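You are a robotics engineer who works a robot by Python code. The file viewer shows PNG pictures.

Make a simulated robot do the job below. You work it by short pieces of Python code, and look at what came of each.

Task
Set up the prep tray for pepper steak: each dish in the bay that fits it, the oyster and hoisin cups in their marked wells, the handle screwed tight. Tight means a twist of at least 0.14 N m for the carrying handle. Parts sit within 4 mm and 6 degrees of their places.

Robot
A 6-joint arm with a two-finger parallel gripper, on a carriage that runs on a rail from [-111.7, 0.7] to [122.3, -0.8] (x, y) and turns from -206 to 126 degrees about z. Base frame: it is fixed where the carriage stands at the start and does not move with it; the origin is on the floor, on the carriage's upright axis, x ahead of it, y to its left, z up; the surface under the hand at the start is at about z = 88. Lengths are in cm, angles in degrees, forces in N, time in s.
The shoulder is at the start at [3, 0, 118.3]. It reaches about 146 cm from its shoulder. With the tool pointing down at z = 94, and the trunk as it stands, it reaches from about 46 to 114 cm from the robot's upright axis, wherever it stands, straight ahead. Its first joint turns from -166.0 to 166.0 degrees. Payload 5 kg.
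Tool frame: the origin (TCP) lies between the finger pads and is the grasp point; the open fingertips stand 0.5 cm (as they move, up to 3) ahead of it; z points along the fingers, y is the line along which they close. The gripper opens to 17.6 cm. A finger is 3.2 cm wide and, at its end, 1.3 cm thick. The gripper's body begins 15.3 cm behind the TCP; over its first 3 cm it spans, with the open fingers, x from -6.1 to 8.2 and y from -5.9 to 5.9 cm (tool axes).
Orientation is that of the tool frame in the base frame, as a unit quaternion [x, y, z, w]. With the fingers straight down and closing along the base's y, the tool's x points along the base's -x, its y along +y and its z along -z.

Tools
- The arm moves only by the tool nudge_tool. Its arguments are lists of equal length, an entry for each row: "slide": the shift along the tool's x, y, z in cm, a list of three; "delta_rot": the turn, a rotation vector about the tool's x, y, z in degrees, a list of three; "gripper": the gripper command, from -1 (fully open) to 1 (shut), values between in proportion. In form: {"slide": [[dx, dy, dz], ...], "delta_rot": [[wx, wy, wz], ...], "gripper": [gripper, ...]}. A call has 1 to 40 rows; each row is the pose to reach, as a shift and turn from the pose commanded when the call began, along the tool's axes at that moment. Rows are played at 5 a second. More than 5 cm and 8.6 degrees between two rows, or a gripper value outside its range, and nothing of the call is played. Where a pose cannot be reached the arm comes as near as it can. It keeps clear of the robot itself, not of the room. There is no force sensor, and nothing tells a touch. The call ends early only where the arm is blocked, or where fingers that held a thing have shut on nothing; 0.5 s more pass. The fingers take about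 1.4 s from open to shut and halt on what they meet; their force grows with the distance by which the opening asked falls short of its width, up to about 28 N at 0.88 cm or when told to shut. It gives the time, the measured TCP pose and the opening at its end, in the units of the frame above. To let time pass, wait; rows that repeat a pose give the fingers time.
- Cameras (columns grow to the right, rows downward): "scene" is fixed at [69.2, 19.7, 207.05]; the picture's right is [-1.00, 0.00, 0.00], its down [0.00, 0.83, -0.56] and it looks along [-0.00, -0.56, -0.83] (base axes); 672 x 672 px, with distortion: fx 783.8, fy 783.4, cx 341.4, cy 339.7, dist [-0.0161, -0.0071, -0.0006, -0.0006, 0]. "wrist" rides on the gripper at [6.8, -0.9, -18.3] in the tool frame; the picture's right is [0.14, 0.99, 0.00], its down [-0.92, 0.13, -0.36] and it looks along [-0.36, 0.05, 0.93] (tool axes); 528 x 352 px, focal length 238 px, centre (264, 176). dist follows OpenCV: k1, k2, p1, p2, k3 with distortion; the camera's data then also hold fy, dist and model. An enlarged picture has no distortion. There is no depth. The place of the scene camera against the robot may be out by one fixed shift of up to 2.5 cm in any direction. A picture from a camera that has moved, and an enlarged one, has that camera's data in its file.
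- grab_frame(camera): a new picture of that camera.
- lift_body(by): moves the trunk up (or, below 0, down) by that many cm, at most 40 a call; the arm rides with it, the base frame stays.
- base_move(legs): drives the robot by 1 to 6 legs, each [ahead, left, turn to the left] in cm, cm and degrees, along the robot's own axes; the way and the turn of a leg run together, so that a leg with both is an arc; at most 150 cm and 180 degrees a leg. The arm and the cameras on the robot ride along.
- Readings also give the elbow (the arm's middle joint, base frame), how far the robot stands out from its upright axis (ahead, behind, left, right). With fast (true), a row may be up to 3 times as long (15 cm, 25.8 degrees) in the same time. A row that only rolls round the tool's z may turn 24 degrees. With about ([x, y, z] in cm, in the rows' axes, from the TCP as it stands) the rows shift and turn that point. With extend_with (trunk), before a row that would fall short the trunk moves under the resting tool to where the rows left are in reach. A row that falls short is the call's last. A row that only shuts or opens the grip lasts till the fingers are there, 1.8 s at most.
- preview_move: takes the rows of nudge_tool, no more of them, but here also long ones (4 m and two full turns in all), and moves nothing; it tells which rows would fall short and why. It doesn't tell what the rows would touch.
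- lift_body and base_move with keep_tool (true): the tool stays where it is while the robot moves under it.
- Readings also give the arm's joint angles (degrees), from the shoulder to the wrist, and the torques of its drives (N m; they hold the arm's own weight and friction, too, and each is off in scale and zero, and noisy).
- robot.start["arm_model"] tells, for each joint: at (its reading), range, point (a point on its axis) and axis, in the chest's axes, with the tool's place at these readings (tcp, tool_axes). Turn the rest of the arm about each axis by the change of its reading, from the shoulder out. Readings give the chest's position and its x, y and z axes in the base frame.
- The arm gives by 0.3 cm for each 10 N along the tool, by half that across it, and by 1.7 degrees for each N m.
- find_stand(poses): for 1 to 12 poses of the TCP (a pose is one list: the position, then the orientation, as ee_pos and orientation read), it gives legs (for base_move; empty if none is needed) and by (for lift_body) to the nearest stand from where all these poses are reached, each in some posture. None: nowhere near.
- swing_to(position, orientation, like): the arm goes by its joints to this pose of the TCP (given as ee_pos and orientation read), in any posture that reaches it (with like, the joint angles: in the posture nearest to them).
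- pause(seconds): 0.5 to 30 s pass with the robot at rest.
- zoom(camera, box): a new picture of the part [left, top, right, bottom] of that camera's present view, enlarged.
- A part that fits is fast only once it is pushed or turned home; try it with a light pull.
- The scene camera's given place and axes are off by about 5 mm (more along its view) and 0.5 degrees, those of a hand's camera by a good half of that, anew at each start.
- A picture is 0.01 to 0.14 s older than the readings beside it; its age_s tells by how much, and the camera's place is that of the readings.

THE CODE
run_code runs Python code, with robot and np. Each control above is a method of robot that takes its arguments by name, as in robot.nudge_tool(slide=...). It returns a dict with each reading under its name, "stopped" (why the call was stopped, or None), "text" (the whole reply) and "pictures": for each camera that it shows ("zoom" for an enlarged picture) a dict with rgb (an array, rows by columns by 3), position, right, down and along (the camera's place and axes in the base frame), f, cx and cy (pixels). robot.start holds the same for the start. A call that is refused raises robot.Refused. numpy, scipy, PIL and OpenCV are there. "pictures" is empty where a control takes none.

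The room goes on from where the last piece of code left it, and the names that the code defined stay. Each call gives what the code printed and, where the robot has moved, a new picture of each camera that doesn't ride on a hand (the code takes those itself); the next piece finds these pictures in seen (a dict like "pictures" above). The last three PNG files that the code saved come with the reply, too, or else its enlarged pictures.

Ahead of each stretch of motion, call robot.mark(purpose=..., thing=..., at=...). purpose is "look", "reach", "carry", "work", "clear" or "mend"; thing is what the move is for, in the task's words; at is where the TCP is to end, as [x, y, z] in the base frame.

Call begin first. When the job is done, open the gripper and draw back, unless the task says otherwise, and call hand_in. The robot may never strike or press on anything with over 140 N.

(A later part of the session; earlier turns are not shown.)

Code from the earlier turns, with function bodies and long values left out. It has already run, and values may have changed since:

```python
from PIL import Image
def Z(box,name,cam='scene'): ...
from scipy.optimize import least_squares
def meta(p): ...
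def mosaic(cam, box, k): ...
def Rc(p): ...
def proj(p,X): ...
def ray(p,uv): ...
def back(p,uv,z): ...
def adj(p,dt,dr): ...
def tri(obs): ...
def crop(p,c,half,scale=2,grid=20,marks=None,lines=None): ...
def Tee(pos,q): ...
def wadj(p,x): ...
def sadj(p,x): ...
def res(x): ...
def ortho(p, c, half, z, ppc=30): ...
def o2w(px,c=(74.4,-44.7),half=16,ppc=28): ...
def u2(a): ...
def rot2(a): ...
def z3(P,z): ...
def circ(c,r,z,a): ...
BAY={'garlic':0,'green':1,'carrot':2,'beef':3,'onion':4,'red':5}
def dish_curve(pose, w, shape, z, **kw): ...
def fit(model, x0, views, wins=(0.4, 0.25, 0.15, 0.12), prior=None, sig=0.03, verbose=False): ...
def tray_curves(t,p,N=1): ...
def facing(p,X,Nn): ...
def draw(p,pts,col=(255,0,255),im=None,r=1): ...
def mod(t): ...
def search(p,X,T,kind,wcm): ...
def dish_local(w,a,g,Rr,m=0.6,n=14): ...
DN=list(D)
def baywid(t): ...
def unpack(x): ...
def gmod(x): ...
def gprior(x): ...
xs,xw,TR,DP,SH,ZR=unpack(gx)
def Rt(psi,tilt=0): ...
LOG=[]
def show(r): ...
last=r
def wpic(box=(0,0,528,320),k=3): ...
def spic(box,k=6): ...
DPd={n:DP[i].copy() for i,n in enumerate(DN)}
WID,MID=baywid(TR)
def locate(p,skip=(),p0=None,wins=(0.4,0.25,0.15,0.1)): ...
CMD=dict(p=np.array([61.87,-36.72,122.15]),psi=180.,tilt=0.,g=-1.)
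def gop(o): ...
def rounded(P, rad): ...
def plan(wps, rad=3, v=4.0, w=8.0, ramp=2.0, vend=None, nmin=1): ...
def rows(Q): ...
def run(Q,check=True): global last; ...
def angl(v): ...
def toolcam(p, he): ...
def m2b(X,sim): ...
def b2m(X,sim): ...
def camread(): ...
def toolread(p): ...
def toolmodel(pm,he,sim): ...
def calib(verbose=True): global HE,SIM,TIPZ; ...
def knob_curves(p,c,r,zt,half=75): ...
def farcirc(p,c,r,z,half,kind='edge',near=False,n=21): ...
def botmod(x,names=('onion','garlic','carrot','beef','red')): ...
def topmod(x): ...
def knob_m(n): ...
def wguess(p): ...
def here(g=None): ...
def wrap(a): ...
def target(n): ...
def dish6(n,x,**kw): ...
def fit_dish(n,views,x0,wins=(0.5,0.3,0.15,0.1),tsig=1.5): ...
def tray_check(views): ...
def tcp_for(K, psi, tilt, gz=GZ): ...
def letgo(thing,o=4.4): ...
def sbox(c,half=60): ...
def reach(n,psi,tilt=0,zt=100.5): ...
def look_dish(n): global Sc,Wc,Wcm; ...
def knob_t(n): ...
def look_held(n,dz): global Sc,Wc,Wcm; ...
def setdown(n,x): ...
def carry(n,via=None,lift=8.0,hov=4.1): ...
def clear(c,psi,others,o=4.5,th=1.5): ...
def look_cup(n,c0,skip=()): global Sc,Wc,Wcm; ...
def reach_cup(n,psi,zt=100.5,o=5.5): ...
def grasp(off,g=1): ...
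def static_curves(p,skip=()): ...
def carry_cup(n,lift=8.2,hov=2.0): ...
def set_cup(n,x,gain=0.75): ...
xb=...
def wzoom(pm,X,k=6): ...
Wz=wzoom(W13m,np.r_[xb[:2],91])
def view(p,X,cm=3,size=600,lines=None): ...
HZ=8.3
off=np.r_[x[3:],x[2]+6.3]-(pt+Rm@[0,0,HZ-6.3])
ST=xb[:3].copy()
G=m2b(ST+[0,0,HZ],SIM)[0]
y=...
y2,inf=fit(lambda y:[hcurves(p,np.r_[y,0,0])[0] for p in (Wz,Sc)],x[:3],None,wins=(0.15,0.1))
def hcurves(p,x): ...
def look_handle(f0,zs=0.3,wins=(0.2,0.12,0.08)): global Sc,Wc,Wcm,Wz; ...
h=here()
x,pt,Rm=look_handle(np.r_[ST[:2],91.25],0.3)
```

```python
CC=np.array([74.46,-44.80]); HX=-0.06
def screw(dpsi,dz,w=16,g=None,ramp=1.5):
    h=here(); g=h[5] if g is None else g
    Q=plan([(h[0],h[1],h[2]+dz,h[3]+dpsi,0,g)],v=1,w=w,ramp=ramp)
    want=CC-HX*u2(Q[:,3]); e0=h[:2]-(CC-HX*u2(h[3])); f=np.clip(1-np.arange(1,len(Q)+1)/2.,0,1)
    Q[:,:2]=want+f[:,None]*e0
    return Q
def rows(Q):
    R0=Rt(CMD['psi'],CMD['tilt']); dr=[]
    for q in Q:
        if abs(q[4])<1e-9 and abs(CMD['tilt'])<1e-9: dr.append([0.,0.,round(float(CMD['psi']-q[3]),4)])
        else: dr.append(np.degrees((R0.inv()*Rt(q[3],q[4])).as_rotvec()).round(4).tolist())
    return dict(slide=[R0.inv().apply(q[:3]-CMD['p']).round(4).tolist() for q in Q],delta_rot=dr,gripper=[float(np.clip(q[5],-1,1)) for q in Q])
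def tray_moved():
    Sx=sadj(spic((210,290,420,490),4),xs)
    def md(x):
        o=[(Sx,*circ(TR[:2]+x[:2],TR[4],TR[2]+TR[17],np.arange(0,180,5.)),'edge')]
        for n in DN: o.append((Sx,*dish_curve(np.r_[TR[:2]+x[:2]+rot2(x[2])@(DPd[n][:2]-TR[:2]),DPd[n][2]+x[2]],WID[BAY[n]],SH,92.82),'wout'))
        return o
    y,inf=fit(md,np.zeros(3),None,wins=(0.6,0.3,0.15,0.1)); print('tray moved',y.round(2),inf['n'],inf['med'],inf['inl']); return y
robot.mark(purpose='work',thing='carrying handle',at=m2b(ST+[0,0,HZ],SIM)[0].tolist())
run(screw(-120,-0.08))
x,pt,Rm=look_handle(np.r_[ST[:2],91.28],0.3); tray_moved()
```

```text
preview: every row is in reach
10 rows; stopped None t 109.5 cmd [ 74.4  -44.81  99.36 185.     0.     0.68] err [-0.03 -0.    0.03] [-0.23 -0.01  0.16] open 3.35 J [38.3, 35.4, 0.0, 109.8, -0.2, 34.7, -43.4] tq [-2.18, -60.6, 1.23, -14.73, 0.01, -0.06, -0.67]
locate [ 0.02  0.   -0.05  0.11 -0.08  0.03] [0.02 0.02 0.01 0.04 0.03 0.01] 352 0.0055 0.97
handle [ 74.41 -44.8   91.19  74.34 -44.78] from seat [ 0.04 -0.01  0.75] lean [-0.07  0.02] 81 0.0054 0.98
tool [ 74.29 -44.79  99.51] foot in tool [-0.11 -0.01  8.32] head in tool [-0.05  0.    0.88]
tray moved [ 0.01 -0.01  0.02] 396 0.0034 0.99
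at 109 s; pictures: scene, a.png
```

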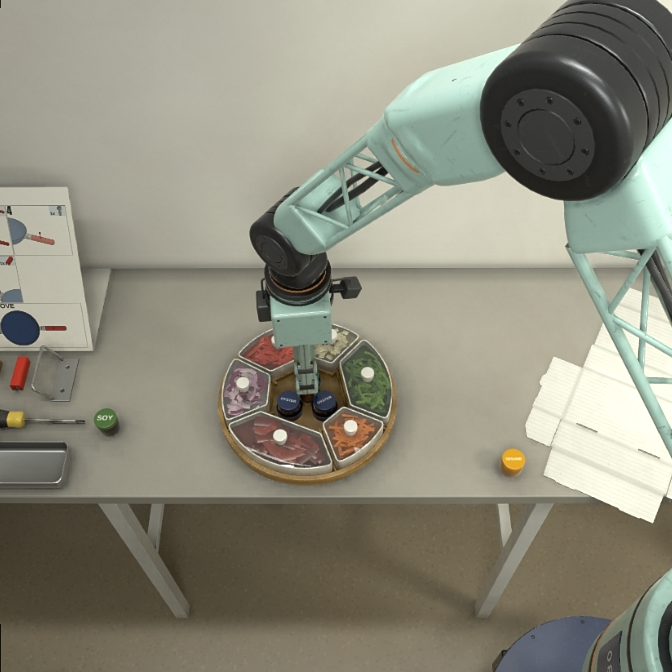

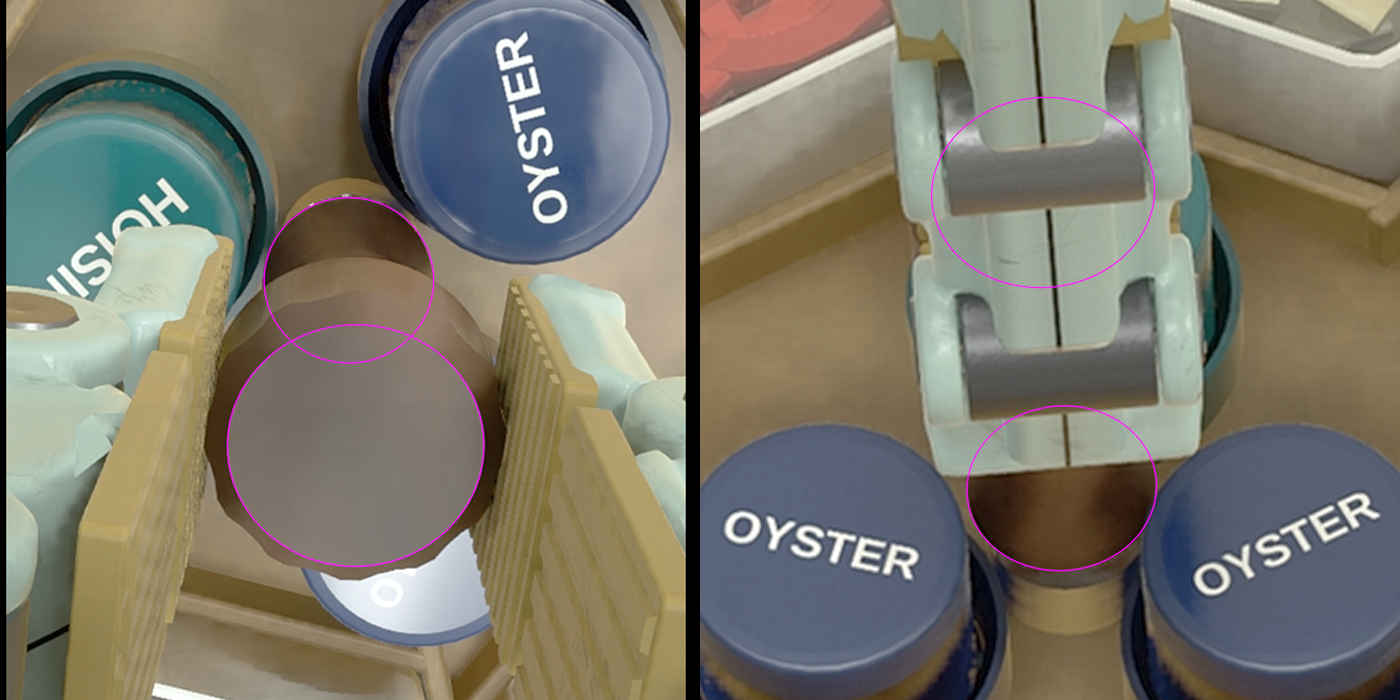

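```python
run(screw(-212,-0.28,w=20),False)
x,pt,Rm=look_handle(np.r_[ST[:2],90.95],0.3); tray_moved()
```

```text
13 rows; stopped None t 112.7 cmd [ 74.51 -44.83  99.08 -27.     0.     0.68] err [-0.02  0.12 -0.12] [0.16 0.2  0.51] open 3.28 J [38.3, 35.7, 0.0, 109.5, 0.1, 35.0, 167.9] tq [-2.83, -61.69, 1.94, -14.53, -0.34, 0.46, -0.52]
locate [-0.02  0.02  0.06 -0.05 -0.06  0.02] [0.02 0.02 0.01 0.03 0.04 0.01] 348 0.0052 0.97
handle [ 74.35 -44.79  90.8   74.34 -44.81] from seat [-0.02  0.    0.36] lean [-0.01 -0.02] 85 0.0073 0.98
tool [ 74.4  -44.84  99.21] foot in tool [-0.04 -0.    8.41] head in tool [-0.06  0.    0.97]
tray moved [-0.01  0.   -0.  ] 375 0.0034 0.99
at 113 s; pictures: scene, a.png
```

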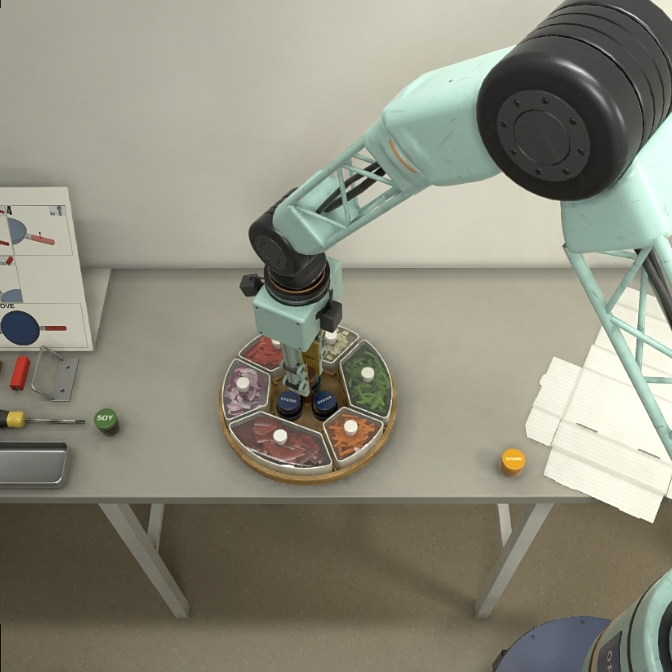

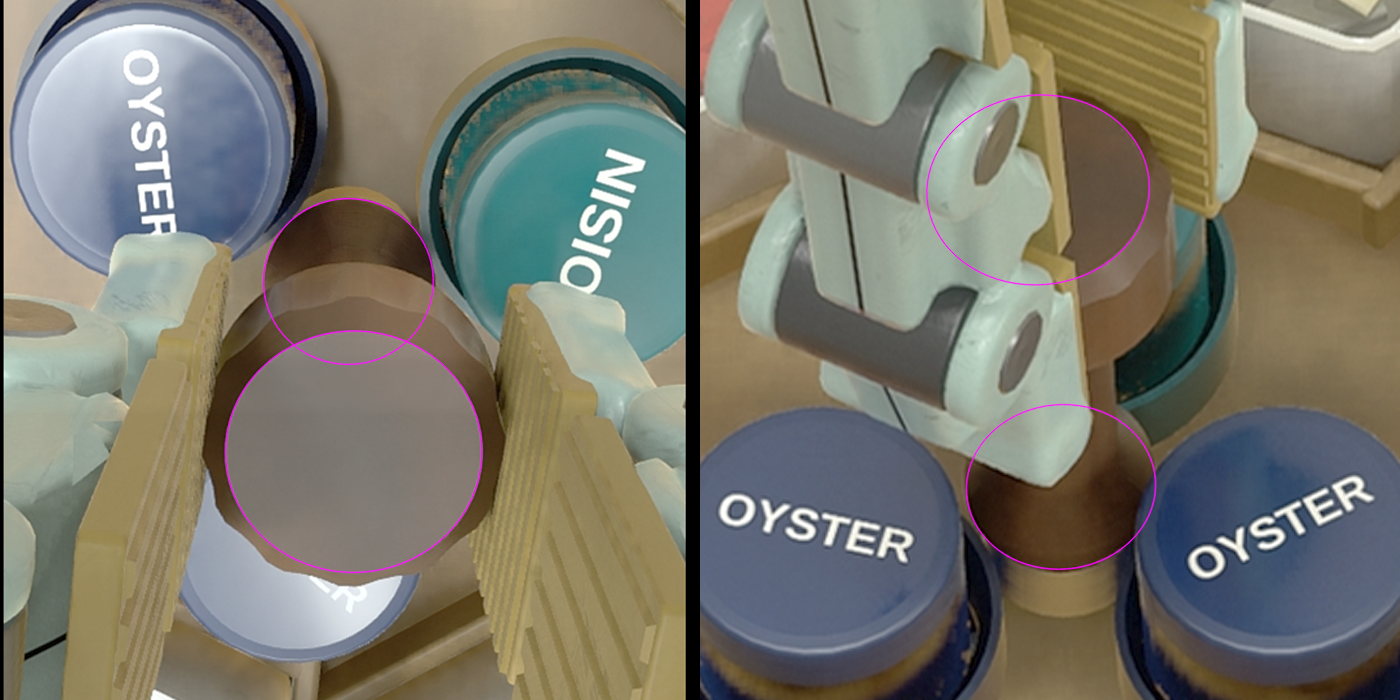

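```python
def lobes(p,x):
    a0=angl(x[3:5]-p['position'][:2]); A=a0+np.linspace(-62,62,125)
    X,T=circ(x[3:5],1.66,x[2]+7.12,A); uv,nn,ok,ppc=search(p,X,T,'edge',0.13)
    r=np.linalg.norm(back(p,uv,x[2]+7.12)[:,:2]-x[3:5],axis=1); a=np.radians(A)
    M=np.c_[np.ones_like(a),np.cos(a),np.sin(a),np.cos(12*a),np.sin(12*a)]
    c=least_squares(lambda c:(M@c-r)[ok],[1.66,0,0,0,0],loss='cauchy',f_scale=0.02).x
    ph=np.degrees(np.arctan2(c[4],c[3]))/12%30
    return round(ph,1),round(np.hypot(c[3],c[4]),3)
print('lobe phase',lobes(Wz,x),'in tool',(lobes(Wz,x)[0]-CMD['psi'])%30)
run(np.array([here(gop(4.8))]),False)
HX=0.0
run(screw(270,-0.1,w=23,ramp=1.2),False)
x,pt,Rm=look_handle(np.r_[ST[:2],90.8],0.3); print('lobe phase',lobes(Wz,x),'in tool',(lobes(Wz,x)[0]-CMD['psi'])%30)
```

```text
lobe phase (np.float64(10.2), np.float64(0.032)) in tool 7.200000000000003
1 rows; stopped None t 113.5 cmd [ 74.51 -44.83  99.08 -27.     0.     0.45] err [-0.02  0.12 -0.12] [0.25 0.06 0.04] open 4.85 J [38.3, 35.8, 0.0, 109.5, 0.1, 35.0, 168.5] tq [-3.39, -61.3, 0.71, -15.19, -0.18, 0.05, -0.62]
13 rows; stopped None t 117.1 cmd [ 74.46 -44.8   98.98 243.     0.     0.45] err [ 0.04 -0.11 -0.01] [-0.22  0.14  0.18] open 4.85 J [38.2, 35.7, 0.0, 109.7, -0.3, 34.7, -101.2] tq [-3.32, -61.97, 1.62, -14.15, -0.38, -0.06, -0.39]
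locate [ 0.01  0.07  0.01  0.06 -0.02  0.03] [0.02 0.02 0.01 0.04 0.04 0.02] 298 0.0061 0.97
handle [ 74.34 -44.77  90.81  74.36 -44.8 ] from seat [-0.03  0.02  0.37] lean [ 0.02 -0.02] 103 0.0043 0.99
tool [ 74.32 -44.79  99.2 ] foot in tool [-0.04 -0.03  8.39] head in tool [-0.01 -0.04  0.95]
lobe phase (np.float64(9.5), np.float64(0.032)) in tool 6.5
at 117 s; pictures: scene, a.png
```

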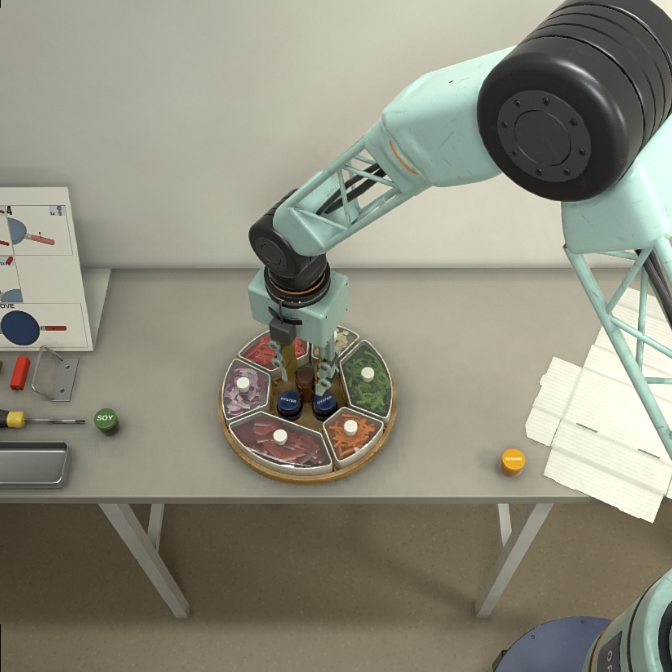

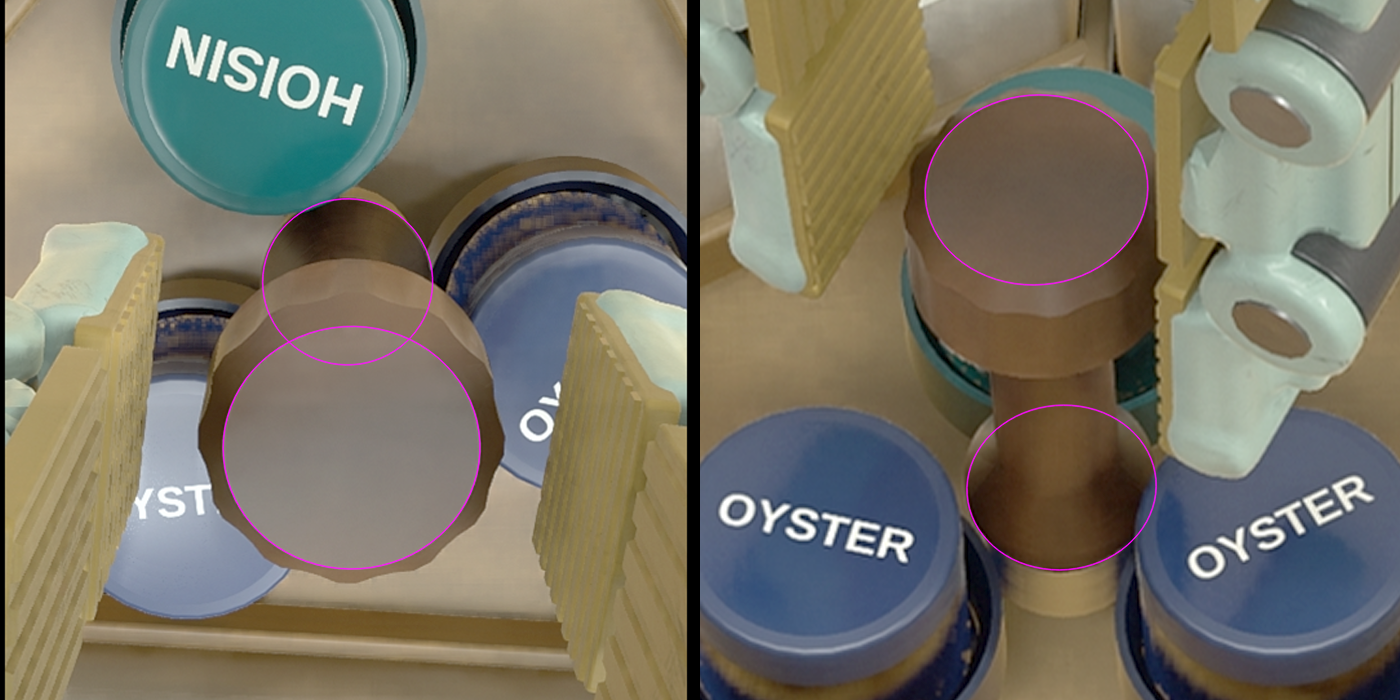

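```python
HX=-0.02
Q=screw(-195,-0.33,w=20,g=gop(2.8)); Q[:,5]=gop(2.8)
run(np.vstack([here(gop(2.8)),Q]),False)
x,pt,Rm=look_handle(np.r_[ST[:2],90.5],0.3); print('lobe phase',lobes(Wz,x),'in tool',(lobes(Wz,x)[0]-CMD['psi'])%30); tray_moved()
```

```text
13 rows; stopped None t 120.5 cmd [ 74.47 -44.79  98.65  48.     0.     0.68] err [-0.08  0.08  0.39] [-0.06 -0.15 -0.2 ] open 3.34 J [38.2, 35.7, 0.0, 109.8, -0.1, 34.4, 94.0] tq [-3.89, -55.37, 1.11, -12.73, -0.22, 0.29, -0.73]
locate [ 0.02 -0.02 -0.1  -0.22  0.08  0.09] [0.02 0.02 0.01 0.03 0.04 0.02] 358 0.0053 0.96
handle [ 74.35 -44.82  90.69  74.36 -44.82] from seat [-0.01 -0.02  0.24] lean [ 0. -0.] 86 0.0067 0.97
tool [ 74.37 -44.78  99.12] foot in tool [-0.01 -0.01  8.43] head in tool [-0.04  0.01  0.99]
lobe phase (np.float64(25.0), np.float64(0.032)) in tool 7.0
tray moved [-0.01  0.   -0.01] 368 0.0037 0.99
at 121 s; pictures: scene, a.png
```

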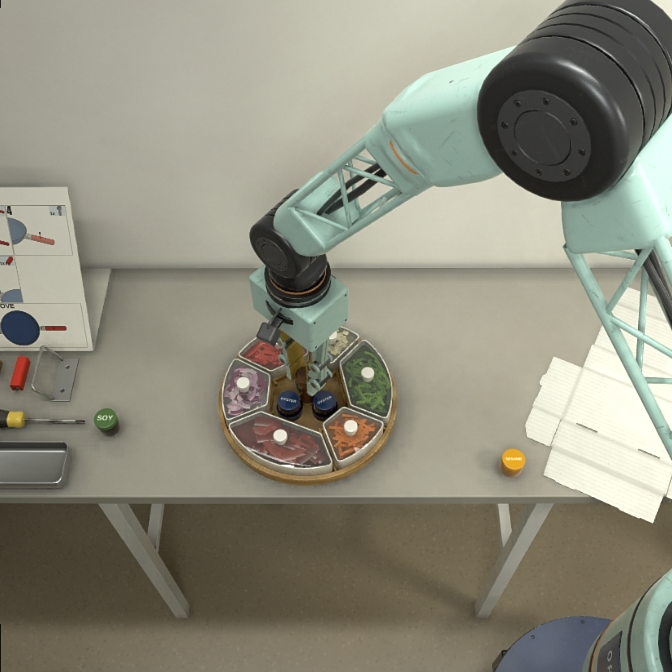

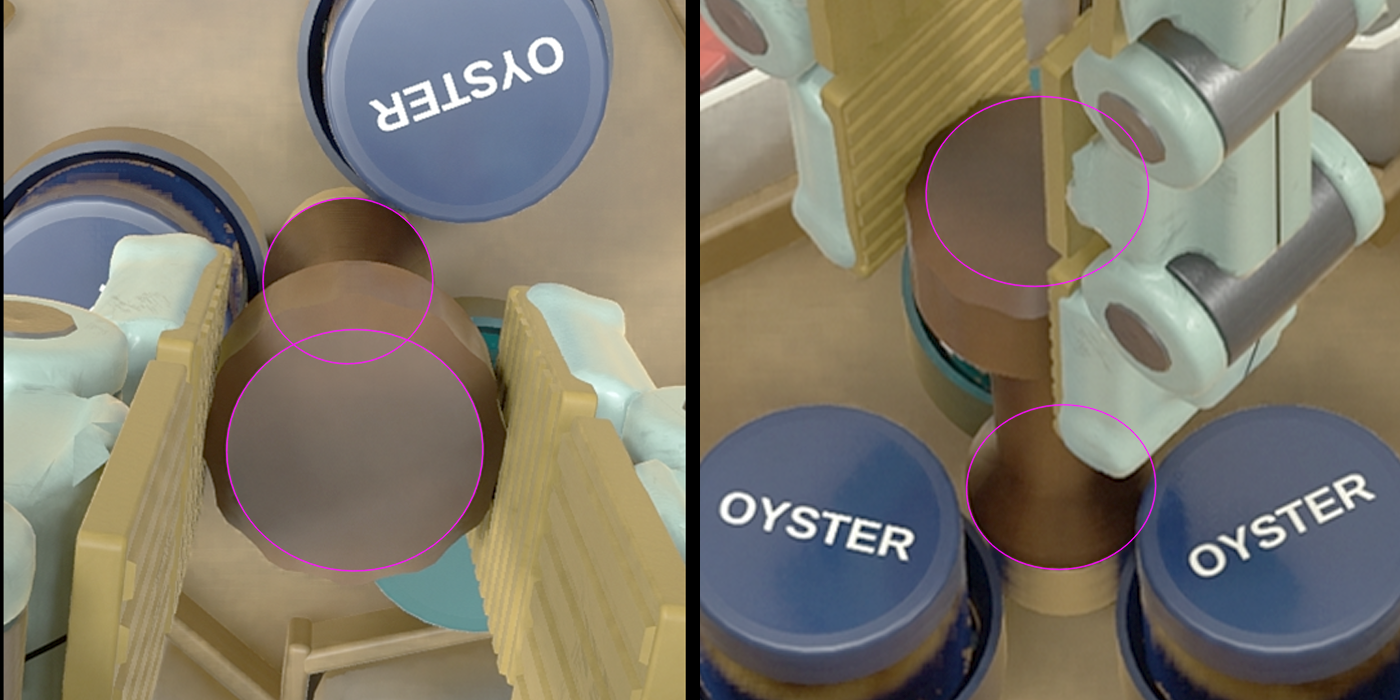

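```python
HX=-0.03
run(screw(-75,0.15,w=20),False)
x,pt,Rm=look_handle(np.r_[ST[:2],90.63],0.3); print('lobe phase',lobes(Wz,x),'in tool',(lobes(Wz,x)[0]-CMD['psi'])%30); tray_moved()
assert x[2]-ST[2]>0.1
run(np.array([here(gop(4.8))]),False)
HX=0.0
run(screw(330,-0.05,w=23,ramp=1.2),False)
x,pt,Rm=look_handle(np.r_[ST[:2],90.63],0.3); print('lobe phase',lobes(Wz,x),'in tool',(lobes(Wz,x)[0]-CMD['psi'])%30)
```

```text
6 rows; stopped None t 122.2 cmd [ 74.49 -44.81  98.8  -27.     0.     0.68] err [-0.09  0.09  0.22] [ 0.14  0.08 -0.29] open 3.34 J [38.3, 35.8, 0.0, 109.7, 0.0, 34.6, 168.9] tq [-1.93, -60.28, 1.27, -15.78, -0.42, -0.43, -0.74]
locate [ 0.06 -0.01 -0.1  -0.07 -0.08  0.11] [0.02 0.02 0.01 0.03 0.04 0.02] 347 0.0049 0.97
handle [ 74.35 -44.8   90.7   74.34 -44.81] from seat [-0.02 -0.01  0.26] lean [-0.   -0.01] 85 0.0042 0.98
tool [ 74.36 -44.82  99.1 ] foot in tool [-0.01 -0.01  8.4 ] head in tool [-0.02  0.    0.96]
lobe phase (np.float64(10.1), np.float64(0.032)) in tool 7.100000000000001
tray moved [-0.01  0.   -0.  ] 375 0.0037 0.99
1 rows; stopped None t 122.7 cmd [ 74.49 -44.81  98.8  -27.     0.     0.45] err [-0.04  0.07  0.08] [ 0.14  0.08 -0.29] open 4.85 J [38.3, 35.8, 0.0, 109.7, 0.0, 34.6, 168.9] tq [-2.61, -62.62, 1.03, -14.81, -0.09, 0.05, -0.47]
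16 rows; stopped None t 127.1 cmd [ 74.46 -44.8   98.75 303.     0.     0.45] err [0.03 0.02 0.1 ] [-0.36  0.06  0.28] open 4.85 J [38.2, 35.8, 0.0, 109.8, -0.4, 34.3, -161.2] tq [-2.42, -61.84, 1.55, -14.27, -0.38, -0.13, -0.42]
locate [ 0.01 -0.   -0.02  0.09 -0.02  0.  ] [0.02 0.02 0.01 0.03 0.04 0.01] 382 0.0066 0.95
handle [ 74.36 -44.79  90.71  74.35 -44.8 ] from seat [-0.01  0.    0.27] lean [-0.01 -0.01] 91 0.0029 0.96
tool [ 74.38 -44.88  98.95] foot in tool [-0.1  -0.05  8.24] head in tool [-0.08 -0.02  0.8 ]
lobe phase (np.float64(9.8), np.float64(0.031)) in tool 6.800000000000011
at 127 s; pictures: scene, a.png
```

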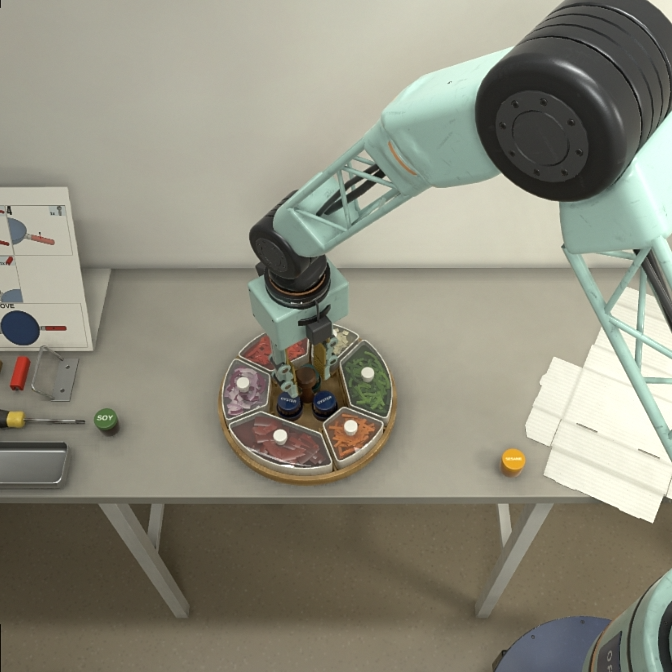

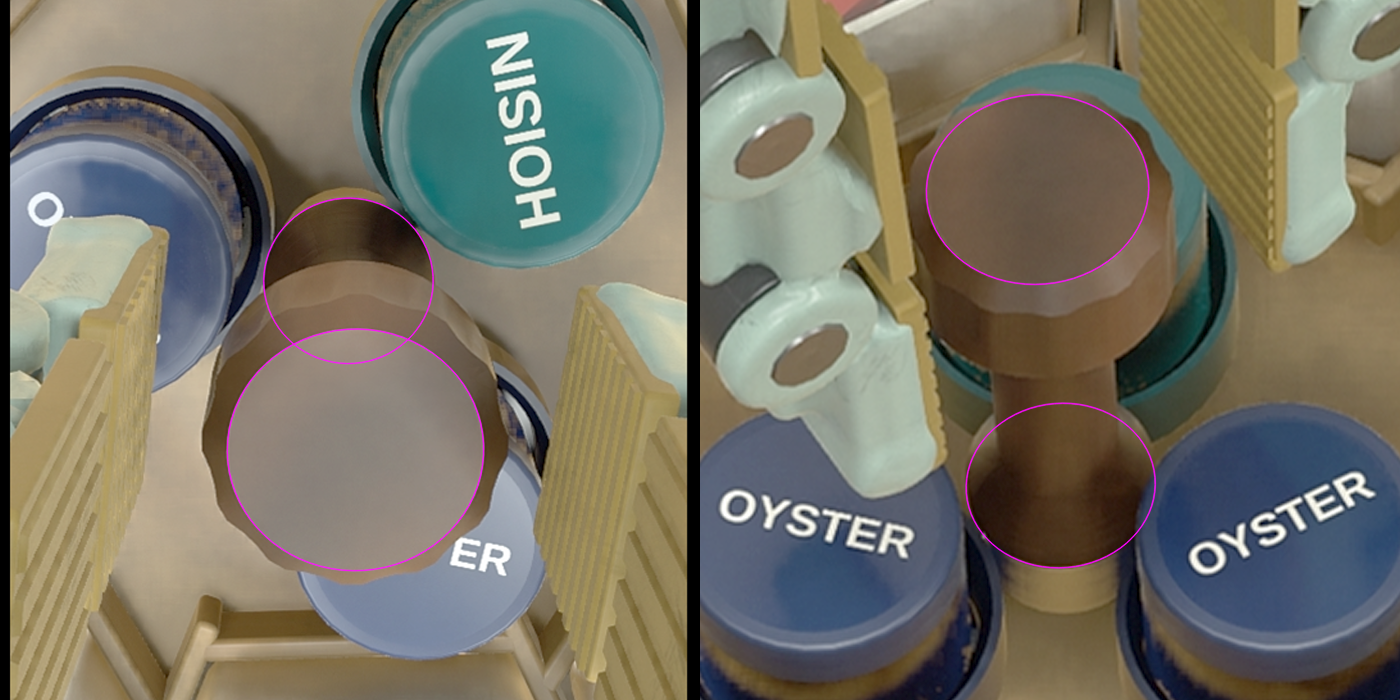

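```python
HIST=[(CMD['psi'],x.copy(),Wz,Sc)]
def hl(z):
    global x,pt,Rm
    x,pt,Rm=look_handle(np.r_[ST[:2],z],0.3); lb=lobes(Wz,x); print('lobe phase',lb,'in tool',round((lb[0]-CMD['psi'])%30,1)); HIST.append((CMD['psi'],x.copy(),Wz,Sc))
HX=-0.04
Q=screw(-330,-0.1,w=20,g=gop(2.8)); Q[:,5]=gop(2.8)
run(np.vstack([here(gop(2.8)),Q]),False)
hl(90.6); tray_moved()
```

```text
20 rows; stopped None t 132.0 cmd [ 74.5  -44.82  98.65 -27.     0.     0.68] err [-0.07  0.11 -0.01] [-0.03 -0.11 -0.29] open 3.34 J [38.3, 35.9, 0.0, 109.8, 0.1, 34.2, 168.9] tq [-0.64, -61.53, 1.21, -13.43, -0.46, 0.76, -0.65]
locate [ 0.05 -0.01  0.02  0.02 -0.02  0.03] [0.02 0.02 0.01 0.03 0.04 0.01] 343 0.0049 0.98
handle [ 74.35 -44.8   90.6   74.34 -44.8 ] from seat [-0.02 -0.    0.15] lean [-0.01 -0.  ] 87 0.0043 0.97
tool [ 74.41 -44.84  98.84] foot in tool [-0.09 -0.    8.25] head in tool [-0.09  0.    0.81]
lobe phase (np.float64(9.4), np.float64(0.031)) in tool 6.4
tray moved [-0.01 -0.   -0.01] 372 0.0035 0.99
at 132 s; pictures: scene, a.png
```

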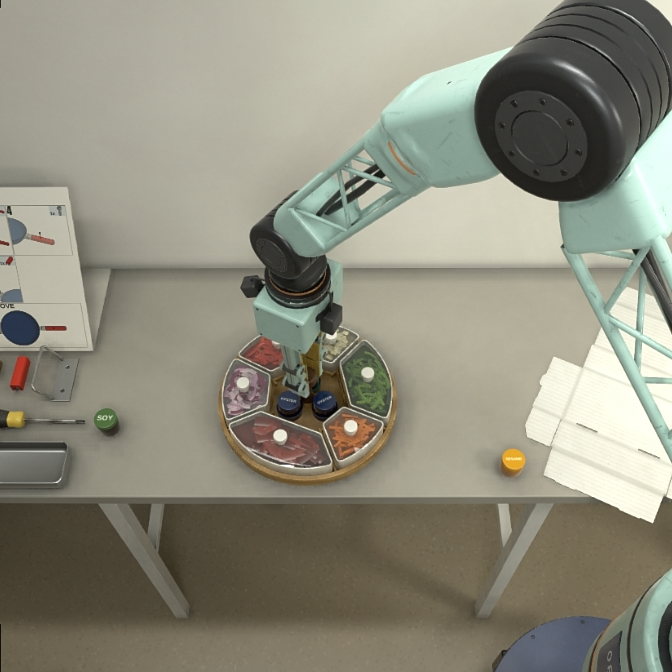

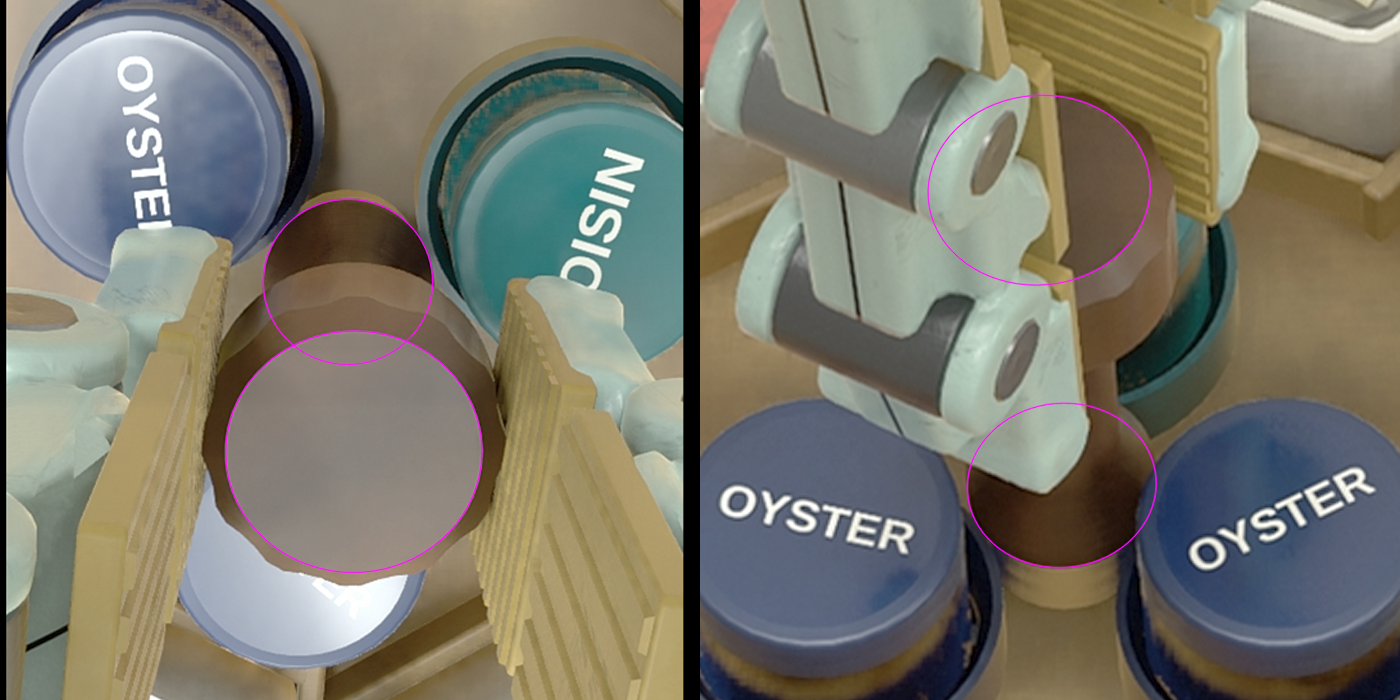

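```python
run(np.array([here(gop(4.8))]),False)
HX=0.0
run(screw(300,0,w=23,ramp=1.2),False)
HX=-0.04
Q=screw(-300,-0.1,w=20,g=gop(2.8)); Q[:,5]=gop(2.8)
run(np.vstack([here(gop(2.8)),Q]),False)
hl(90.5); tray_moved()
```

```text
1 rows; stopped None t 132.8 cmd [ 74.5  -44.82  98.65 -27.     0.     0.45] err [-0.16 -0.05  0.07] [ 0.08 -0.14 -0.29] open 4.86 J [38.4, 35.9, 0.0, 109.8, 0.2, 34.2, 168.8] tq [-3.34, -61.71, 1.16, -14.77, -0.04, 0.08, -0.62]
15 rows; stopped None t 136.9 cmd [ 74.46 -44.8   98.65 273.     0.     0.45] err [-0.05 -0.04 -0.11] [-0.   -0.    0.16] open 4.86 J [38.3, 36.0, 0.0, 109.8, 0.0, 34.3, -131.5] tq [-4.68, -61.61, 2.03, -15.0, -0.16, -0.15, -0.74]
18 rows; stopped None t 141.7 cmd [ 74.5  -44.82  98.55 -27.     0.     0.68] err [-0.04  0.05 -0.09] [-0.08  0.14 -0.07] open 3.33 J [38.2, 36.1, 0.0, 109.7, -0.2, 34.4, 168.9] tq [-3.31, -63.68, 0.53, -15.62, -0.23, -0.07, -0.66]
locate [ 0.    0.03 -0.01 -0.    0.    0.07] [0.02 0.02 0.01 0.03 0.04 0.02] 343 0.0052 0.97
handle [ 74.35 -44.8   90.5   74.35 -44.81] from seat [-0.02 -0.    0.05] lean [ 0.   -0.01] 86 0.0043 0.98
tool [ 74.38 -44.82  98.69] foot in tool [-0.01 -0.01  8.19] head in tool [-0.03  0.    0.75]
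lobe phase (np.float64(9.4), np.float64(0.032)) in tool 6.4
tray moved [-0.02 -0.   -0.01] 373 0.0035 0.99
at 142 s; pictures: scene, a.png
```

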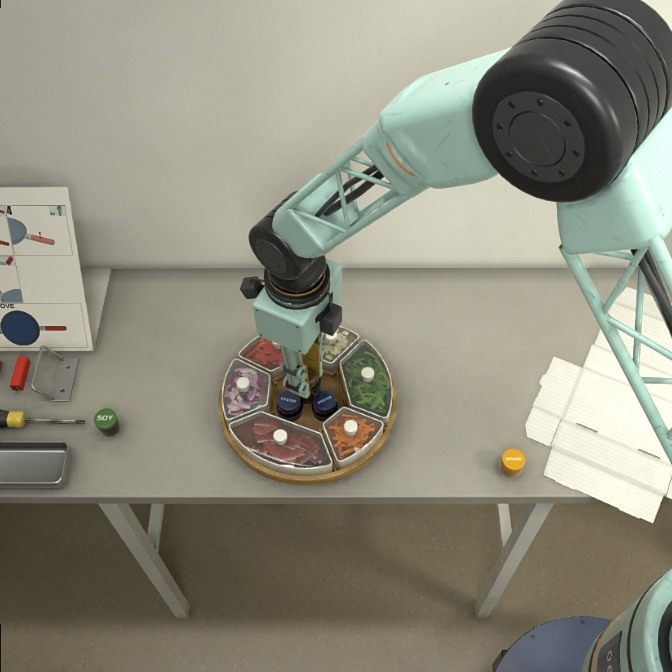

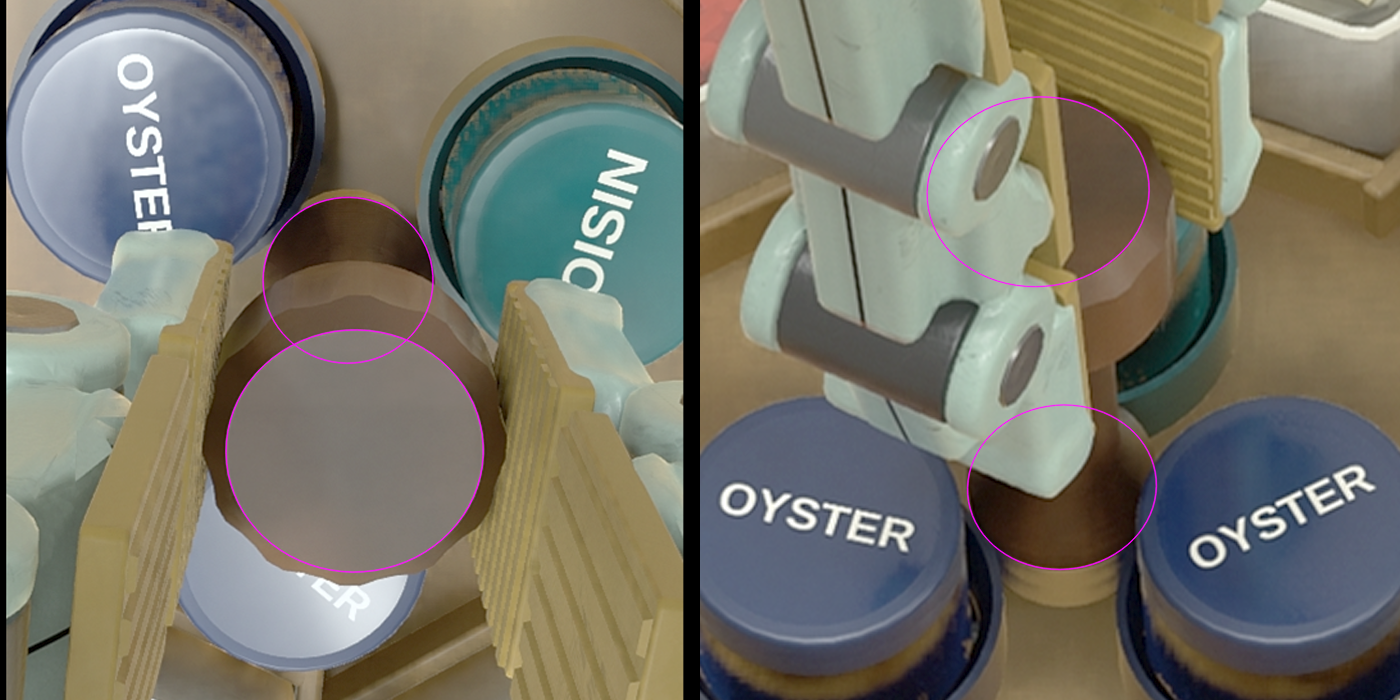

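```python
tq=np.array([l[1]['joint torques'][-1] for l in LOG]); print('J6 idle torque',tq.mean().round(3),tq.std().round(3)); TQ0=tq.mean()
run(np.array([here(gop(4.8))]),False)
HX=0.0
run(screw(270,0,w=23,ramp=1.2),False)
HX=-0.03
Q=screw(-105,-0.04,w=18,g=gop(2.8)); Q[:,5]=gop(2.8)
run(np.vstack([here(gop(2.8)),Q]),False)
hl(90.46); tray_moved(); print('twist',round(last['joint torques'][-1]-TQ0,2))
```

```text
J6 idle torque -0.58 0.108
1 rows; stopped None t 142.4 cmd [ 74.5  -44.82  98.55 -27.     0.     0.45] err [-0.13 -0.07  0.13] [-0.08  0.14 -0.07] open 4.8 J [38.3, 36.0, 0.0, 109.6, -0.2, 34.5, 168.8] tq [-3.73, -61.41, 1.47, -15.32, -0.33, 0.01, -0.68]
13 rows; stopped None t 146.0 cmd [ 74.46 -44.8   98.55 243.     0.     0.45] err [-0.06 -0.01 -0.01] [0.08 0.32 0.09] open 4.8 J [38.3, 36.1, 0.0, 109.6, -0.1, 34.6, -101.4] tq [-3.56, -61.24, 1.41, -14.41, -0.23, 0.09, -0.63]
9 rows; stopped None t 148.6 cmd [ 74.44 -44.78  98.51 138.     0.     0.68] err [ 0. -0.  0.] [0.23 0.28 0.06] open 3.29 J [38.3, 36.1, 0.0, 109.7, 0.1, 34.5, 3.4] tq [-1.23, -63.26, 1.54, -15.45, -0.47, -0.62, -0.43]
locate [ 0.   -0.02 -0.05 -0.01 -0.04  0.06] [0.02 0.02 0.01 0.04 0.03 0.01] 333 0.0043 0.98
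handle [ 74.39 -44.79  90.49  74.37 -44.8 ] from seat [0.02 0.   0.05] lean [-0.02 -0.01] 88 0.0124 0.89
tool [ 74.34 -44.78  98.68] foot in tool [-0.09  0.01  8.19] head in tool [-0.04  0.    0.75]
lobe phase (np.float64(24.9), np.float64(0.032)) in tool 6.9
tray moved [-0.02 -0.   -0.01] 368 0.0037 0.99
twist 0.15
at 149 s; pictures: scene, a.png
```

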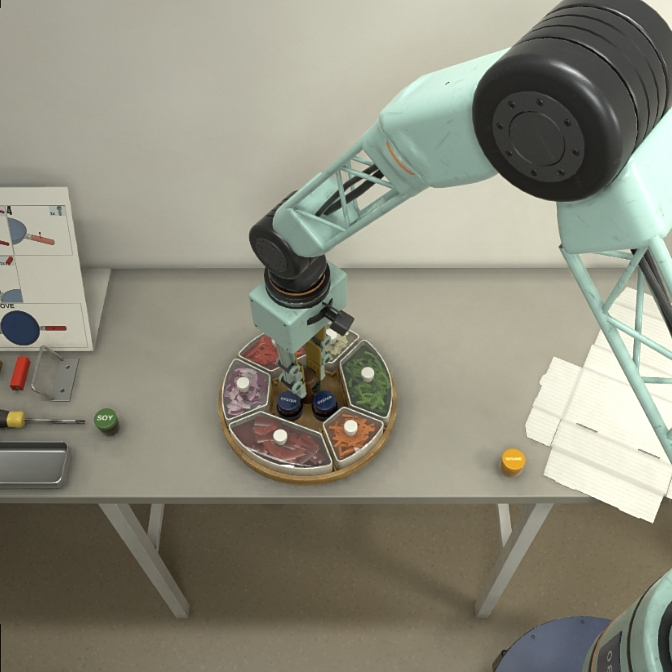

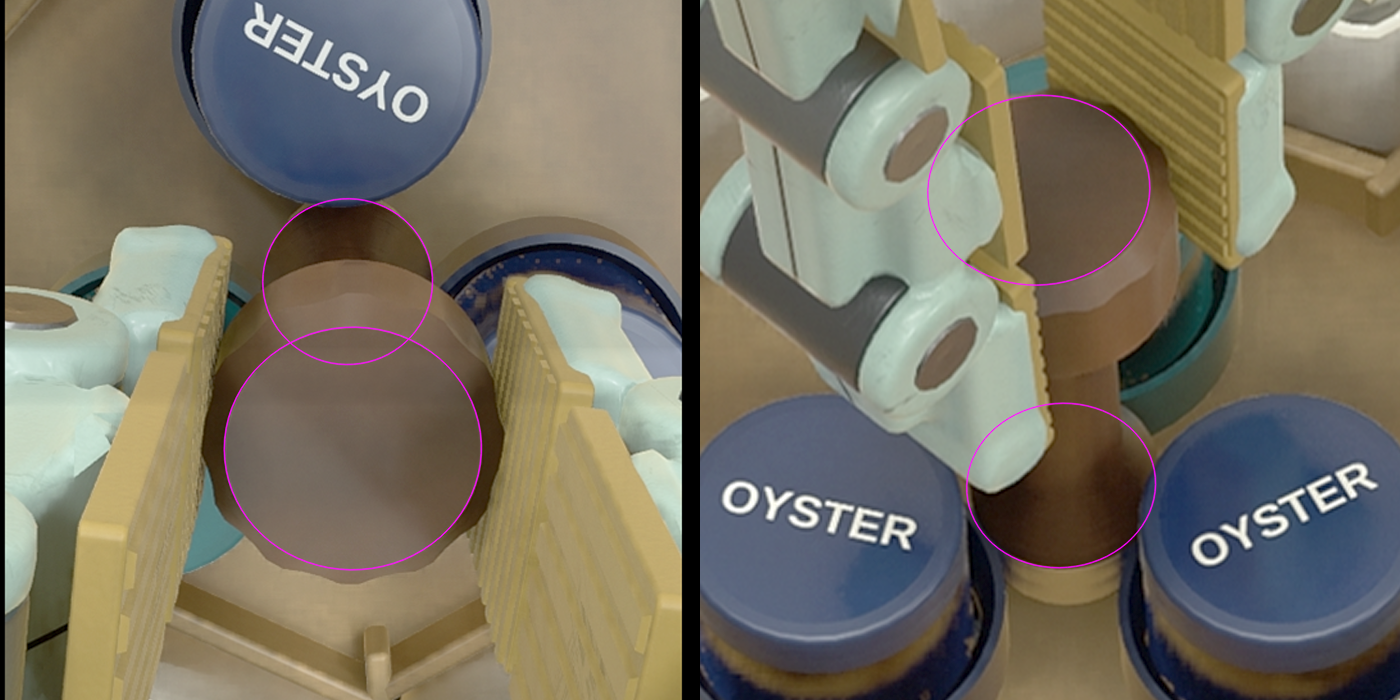

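```python
def step(d):
    run(screw(-d,-d/360*0.125,w=10,ramp=1),False)
    hl(90.45); y=tray_moved(); tw=last['joint torques'][-1]-TQ0
    lag=((lobes(Wz,x)[0]-CMD['psi'])-6.7+3)%30-3
    print('=> twist',round(tw,2),'lag',round(lag,1),'tray',y.round(2)); return tw,lag,y
for i in range(6):
    tw,lag,y=step(22)
    if abs(tw)>0.33 or lag>2.5 or abs(y[2])>0.3: break
```

```text
4 rows; stopped None t 149.9 cmd [ 74.45 -44.77  98.5  116.     0.     0.68] err [-0.01 -0.02  0.  ] [ 0.19 -0.12  0.4 ] open 3.36 J [38.3, 36.0, 0.0, 109.9, 0.1, 34.1, 25.1] tq [-0.27, -61.15, 2.05, -13.2, -0.46, 0.38, -0.36]
locate [ 0.04 -0.    0.01 -0.12  0.02  0.12] [0.02 0.02 0.01 0.03 0.03 0.02] 300 0.0038 0.98
handle [ 74.39 -44.81  90.46  74.37 -44.81] from seat [ 0.02 -0.01  0.02] lean [-0.02 -0.  ] 100 0.012 0.92
tool [ 74.35 -44.78  98.68] foot in tool [-0.05  0.01  8.21] head in tool [-0.03 -0.    0.77]
lobe phase (np.float64(7.3), np.float64(0.033)) in tool 11.3
tray moved [-0.02 -0.   -0.01] 382 0.0039 0.99
=> twist 0.22 lag 4.6 tray [-0.02 -0.   -0.01]
at 150 s; pictures: scene, a.png
```

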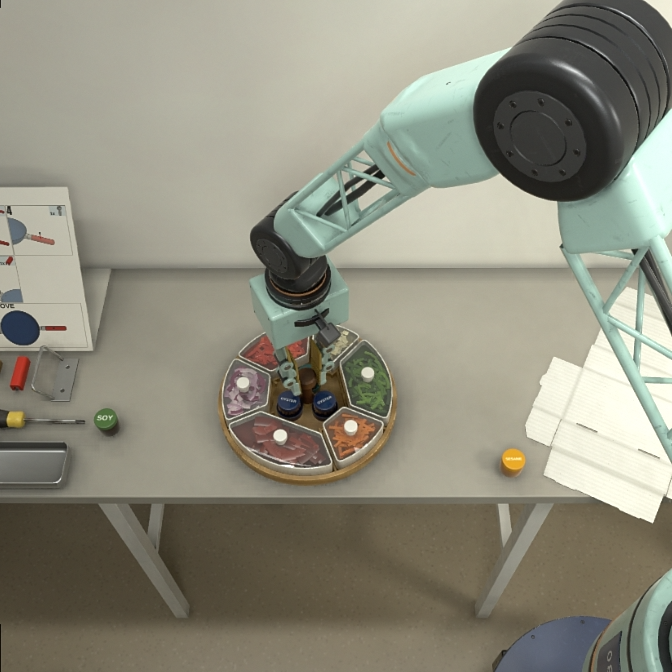

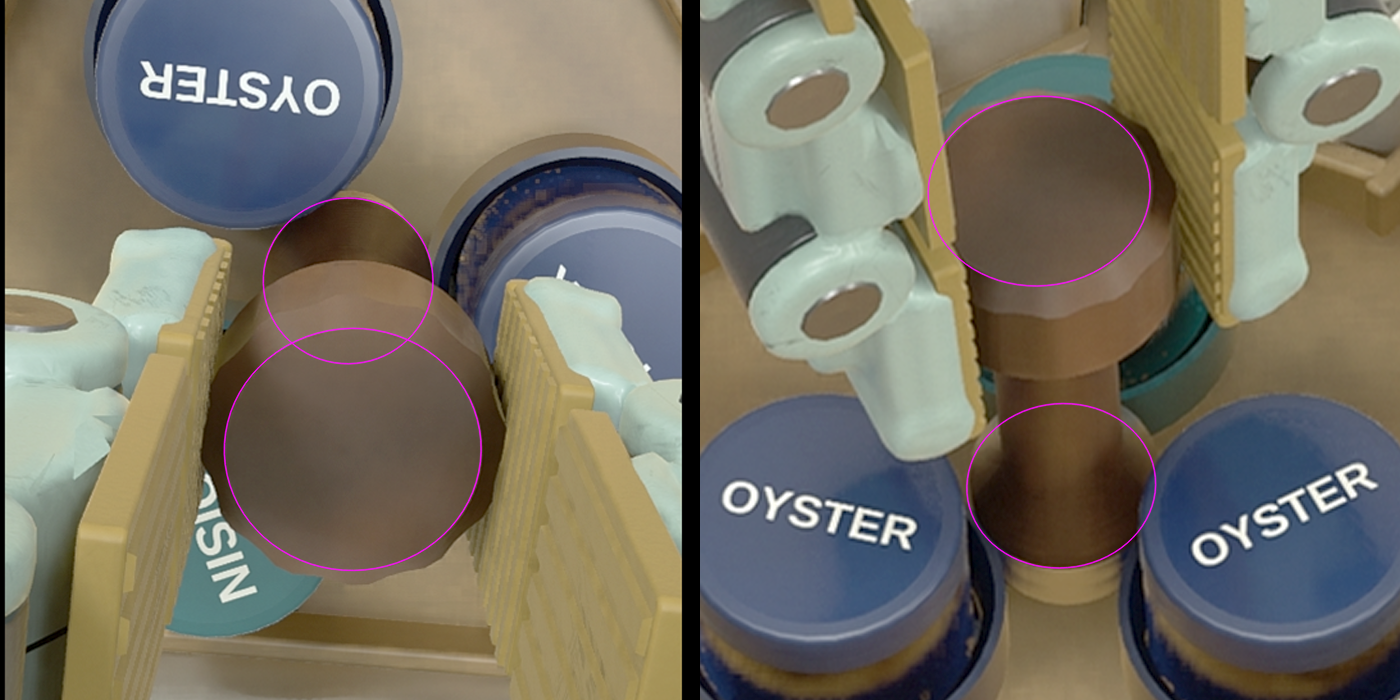

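```python
tw,lag,y=step(12)
```

```text
3 rows; stopped None t 150.9 cmd [ 74.45 -44.77  98.49 104.     0.     0.68] err [0.04 0.11 0.05] [ 0.11 -0.23  0.22] open 3.36 J [38.4, 36.0, 0.0, 109.9, 0.3, 34.0, 37.1] tq [-3.26, -61.54, 0.65, -13.95, -0.34, 0.18, -0.69]
locate [-0.01 -0.05 -0.06 -0.09  0.02  0.09] [0.02 0.02 0.01 0.04 0.03 0.02] 308 0.0042 0.97
handle [ 74.37 -44.81  90.45  74.37 -44.81] from seat [-0.   -0.01  0.01] lean [ 0. -0.] 103 0.011 0.98
tool [ 74.38 -44.81  98.67] foot in tool [ 0.01 -0.03  8.21] head in tool [ 0.   -0.01  0.77]
lobe phase (np.float64(6.9), np.float64(0.03)) in tool 22.9
tray moved [-0.02 -0.   -0.01] 375 0.0035 0.99
=> twist -0.11 lag 16.2 tray [-0.02 -0.   -0.01]
at 151 s; pictures: scene, a.png
```

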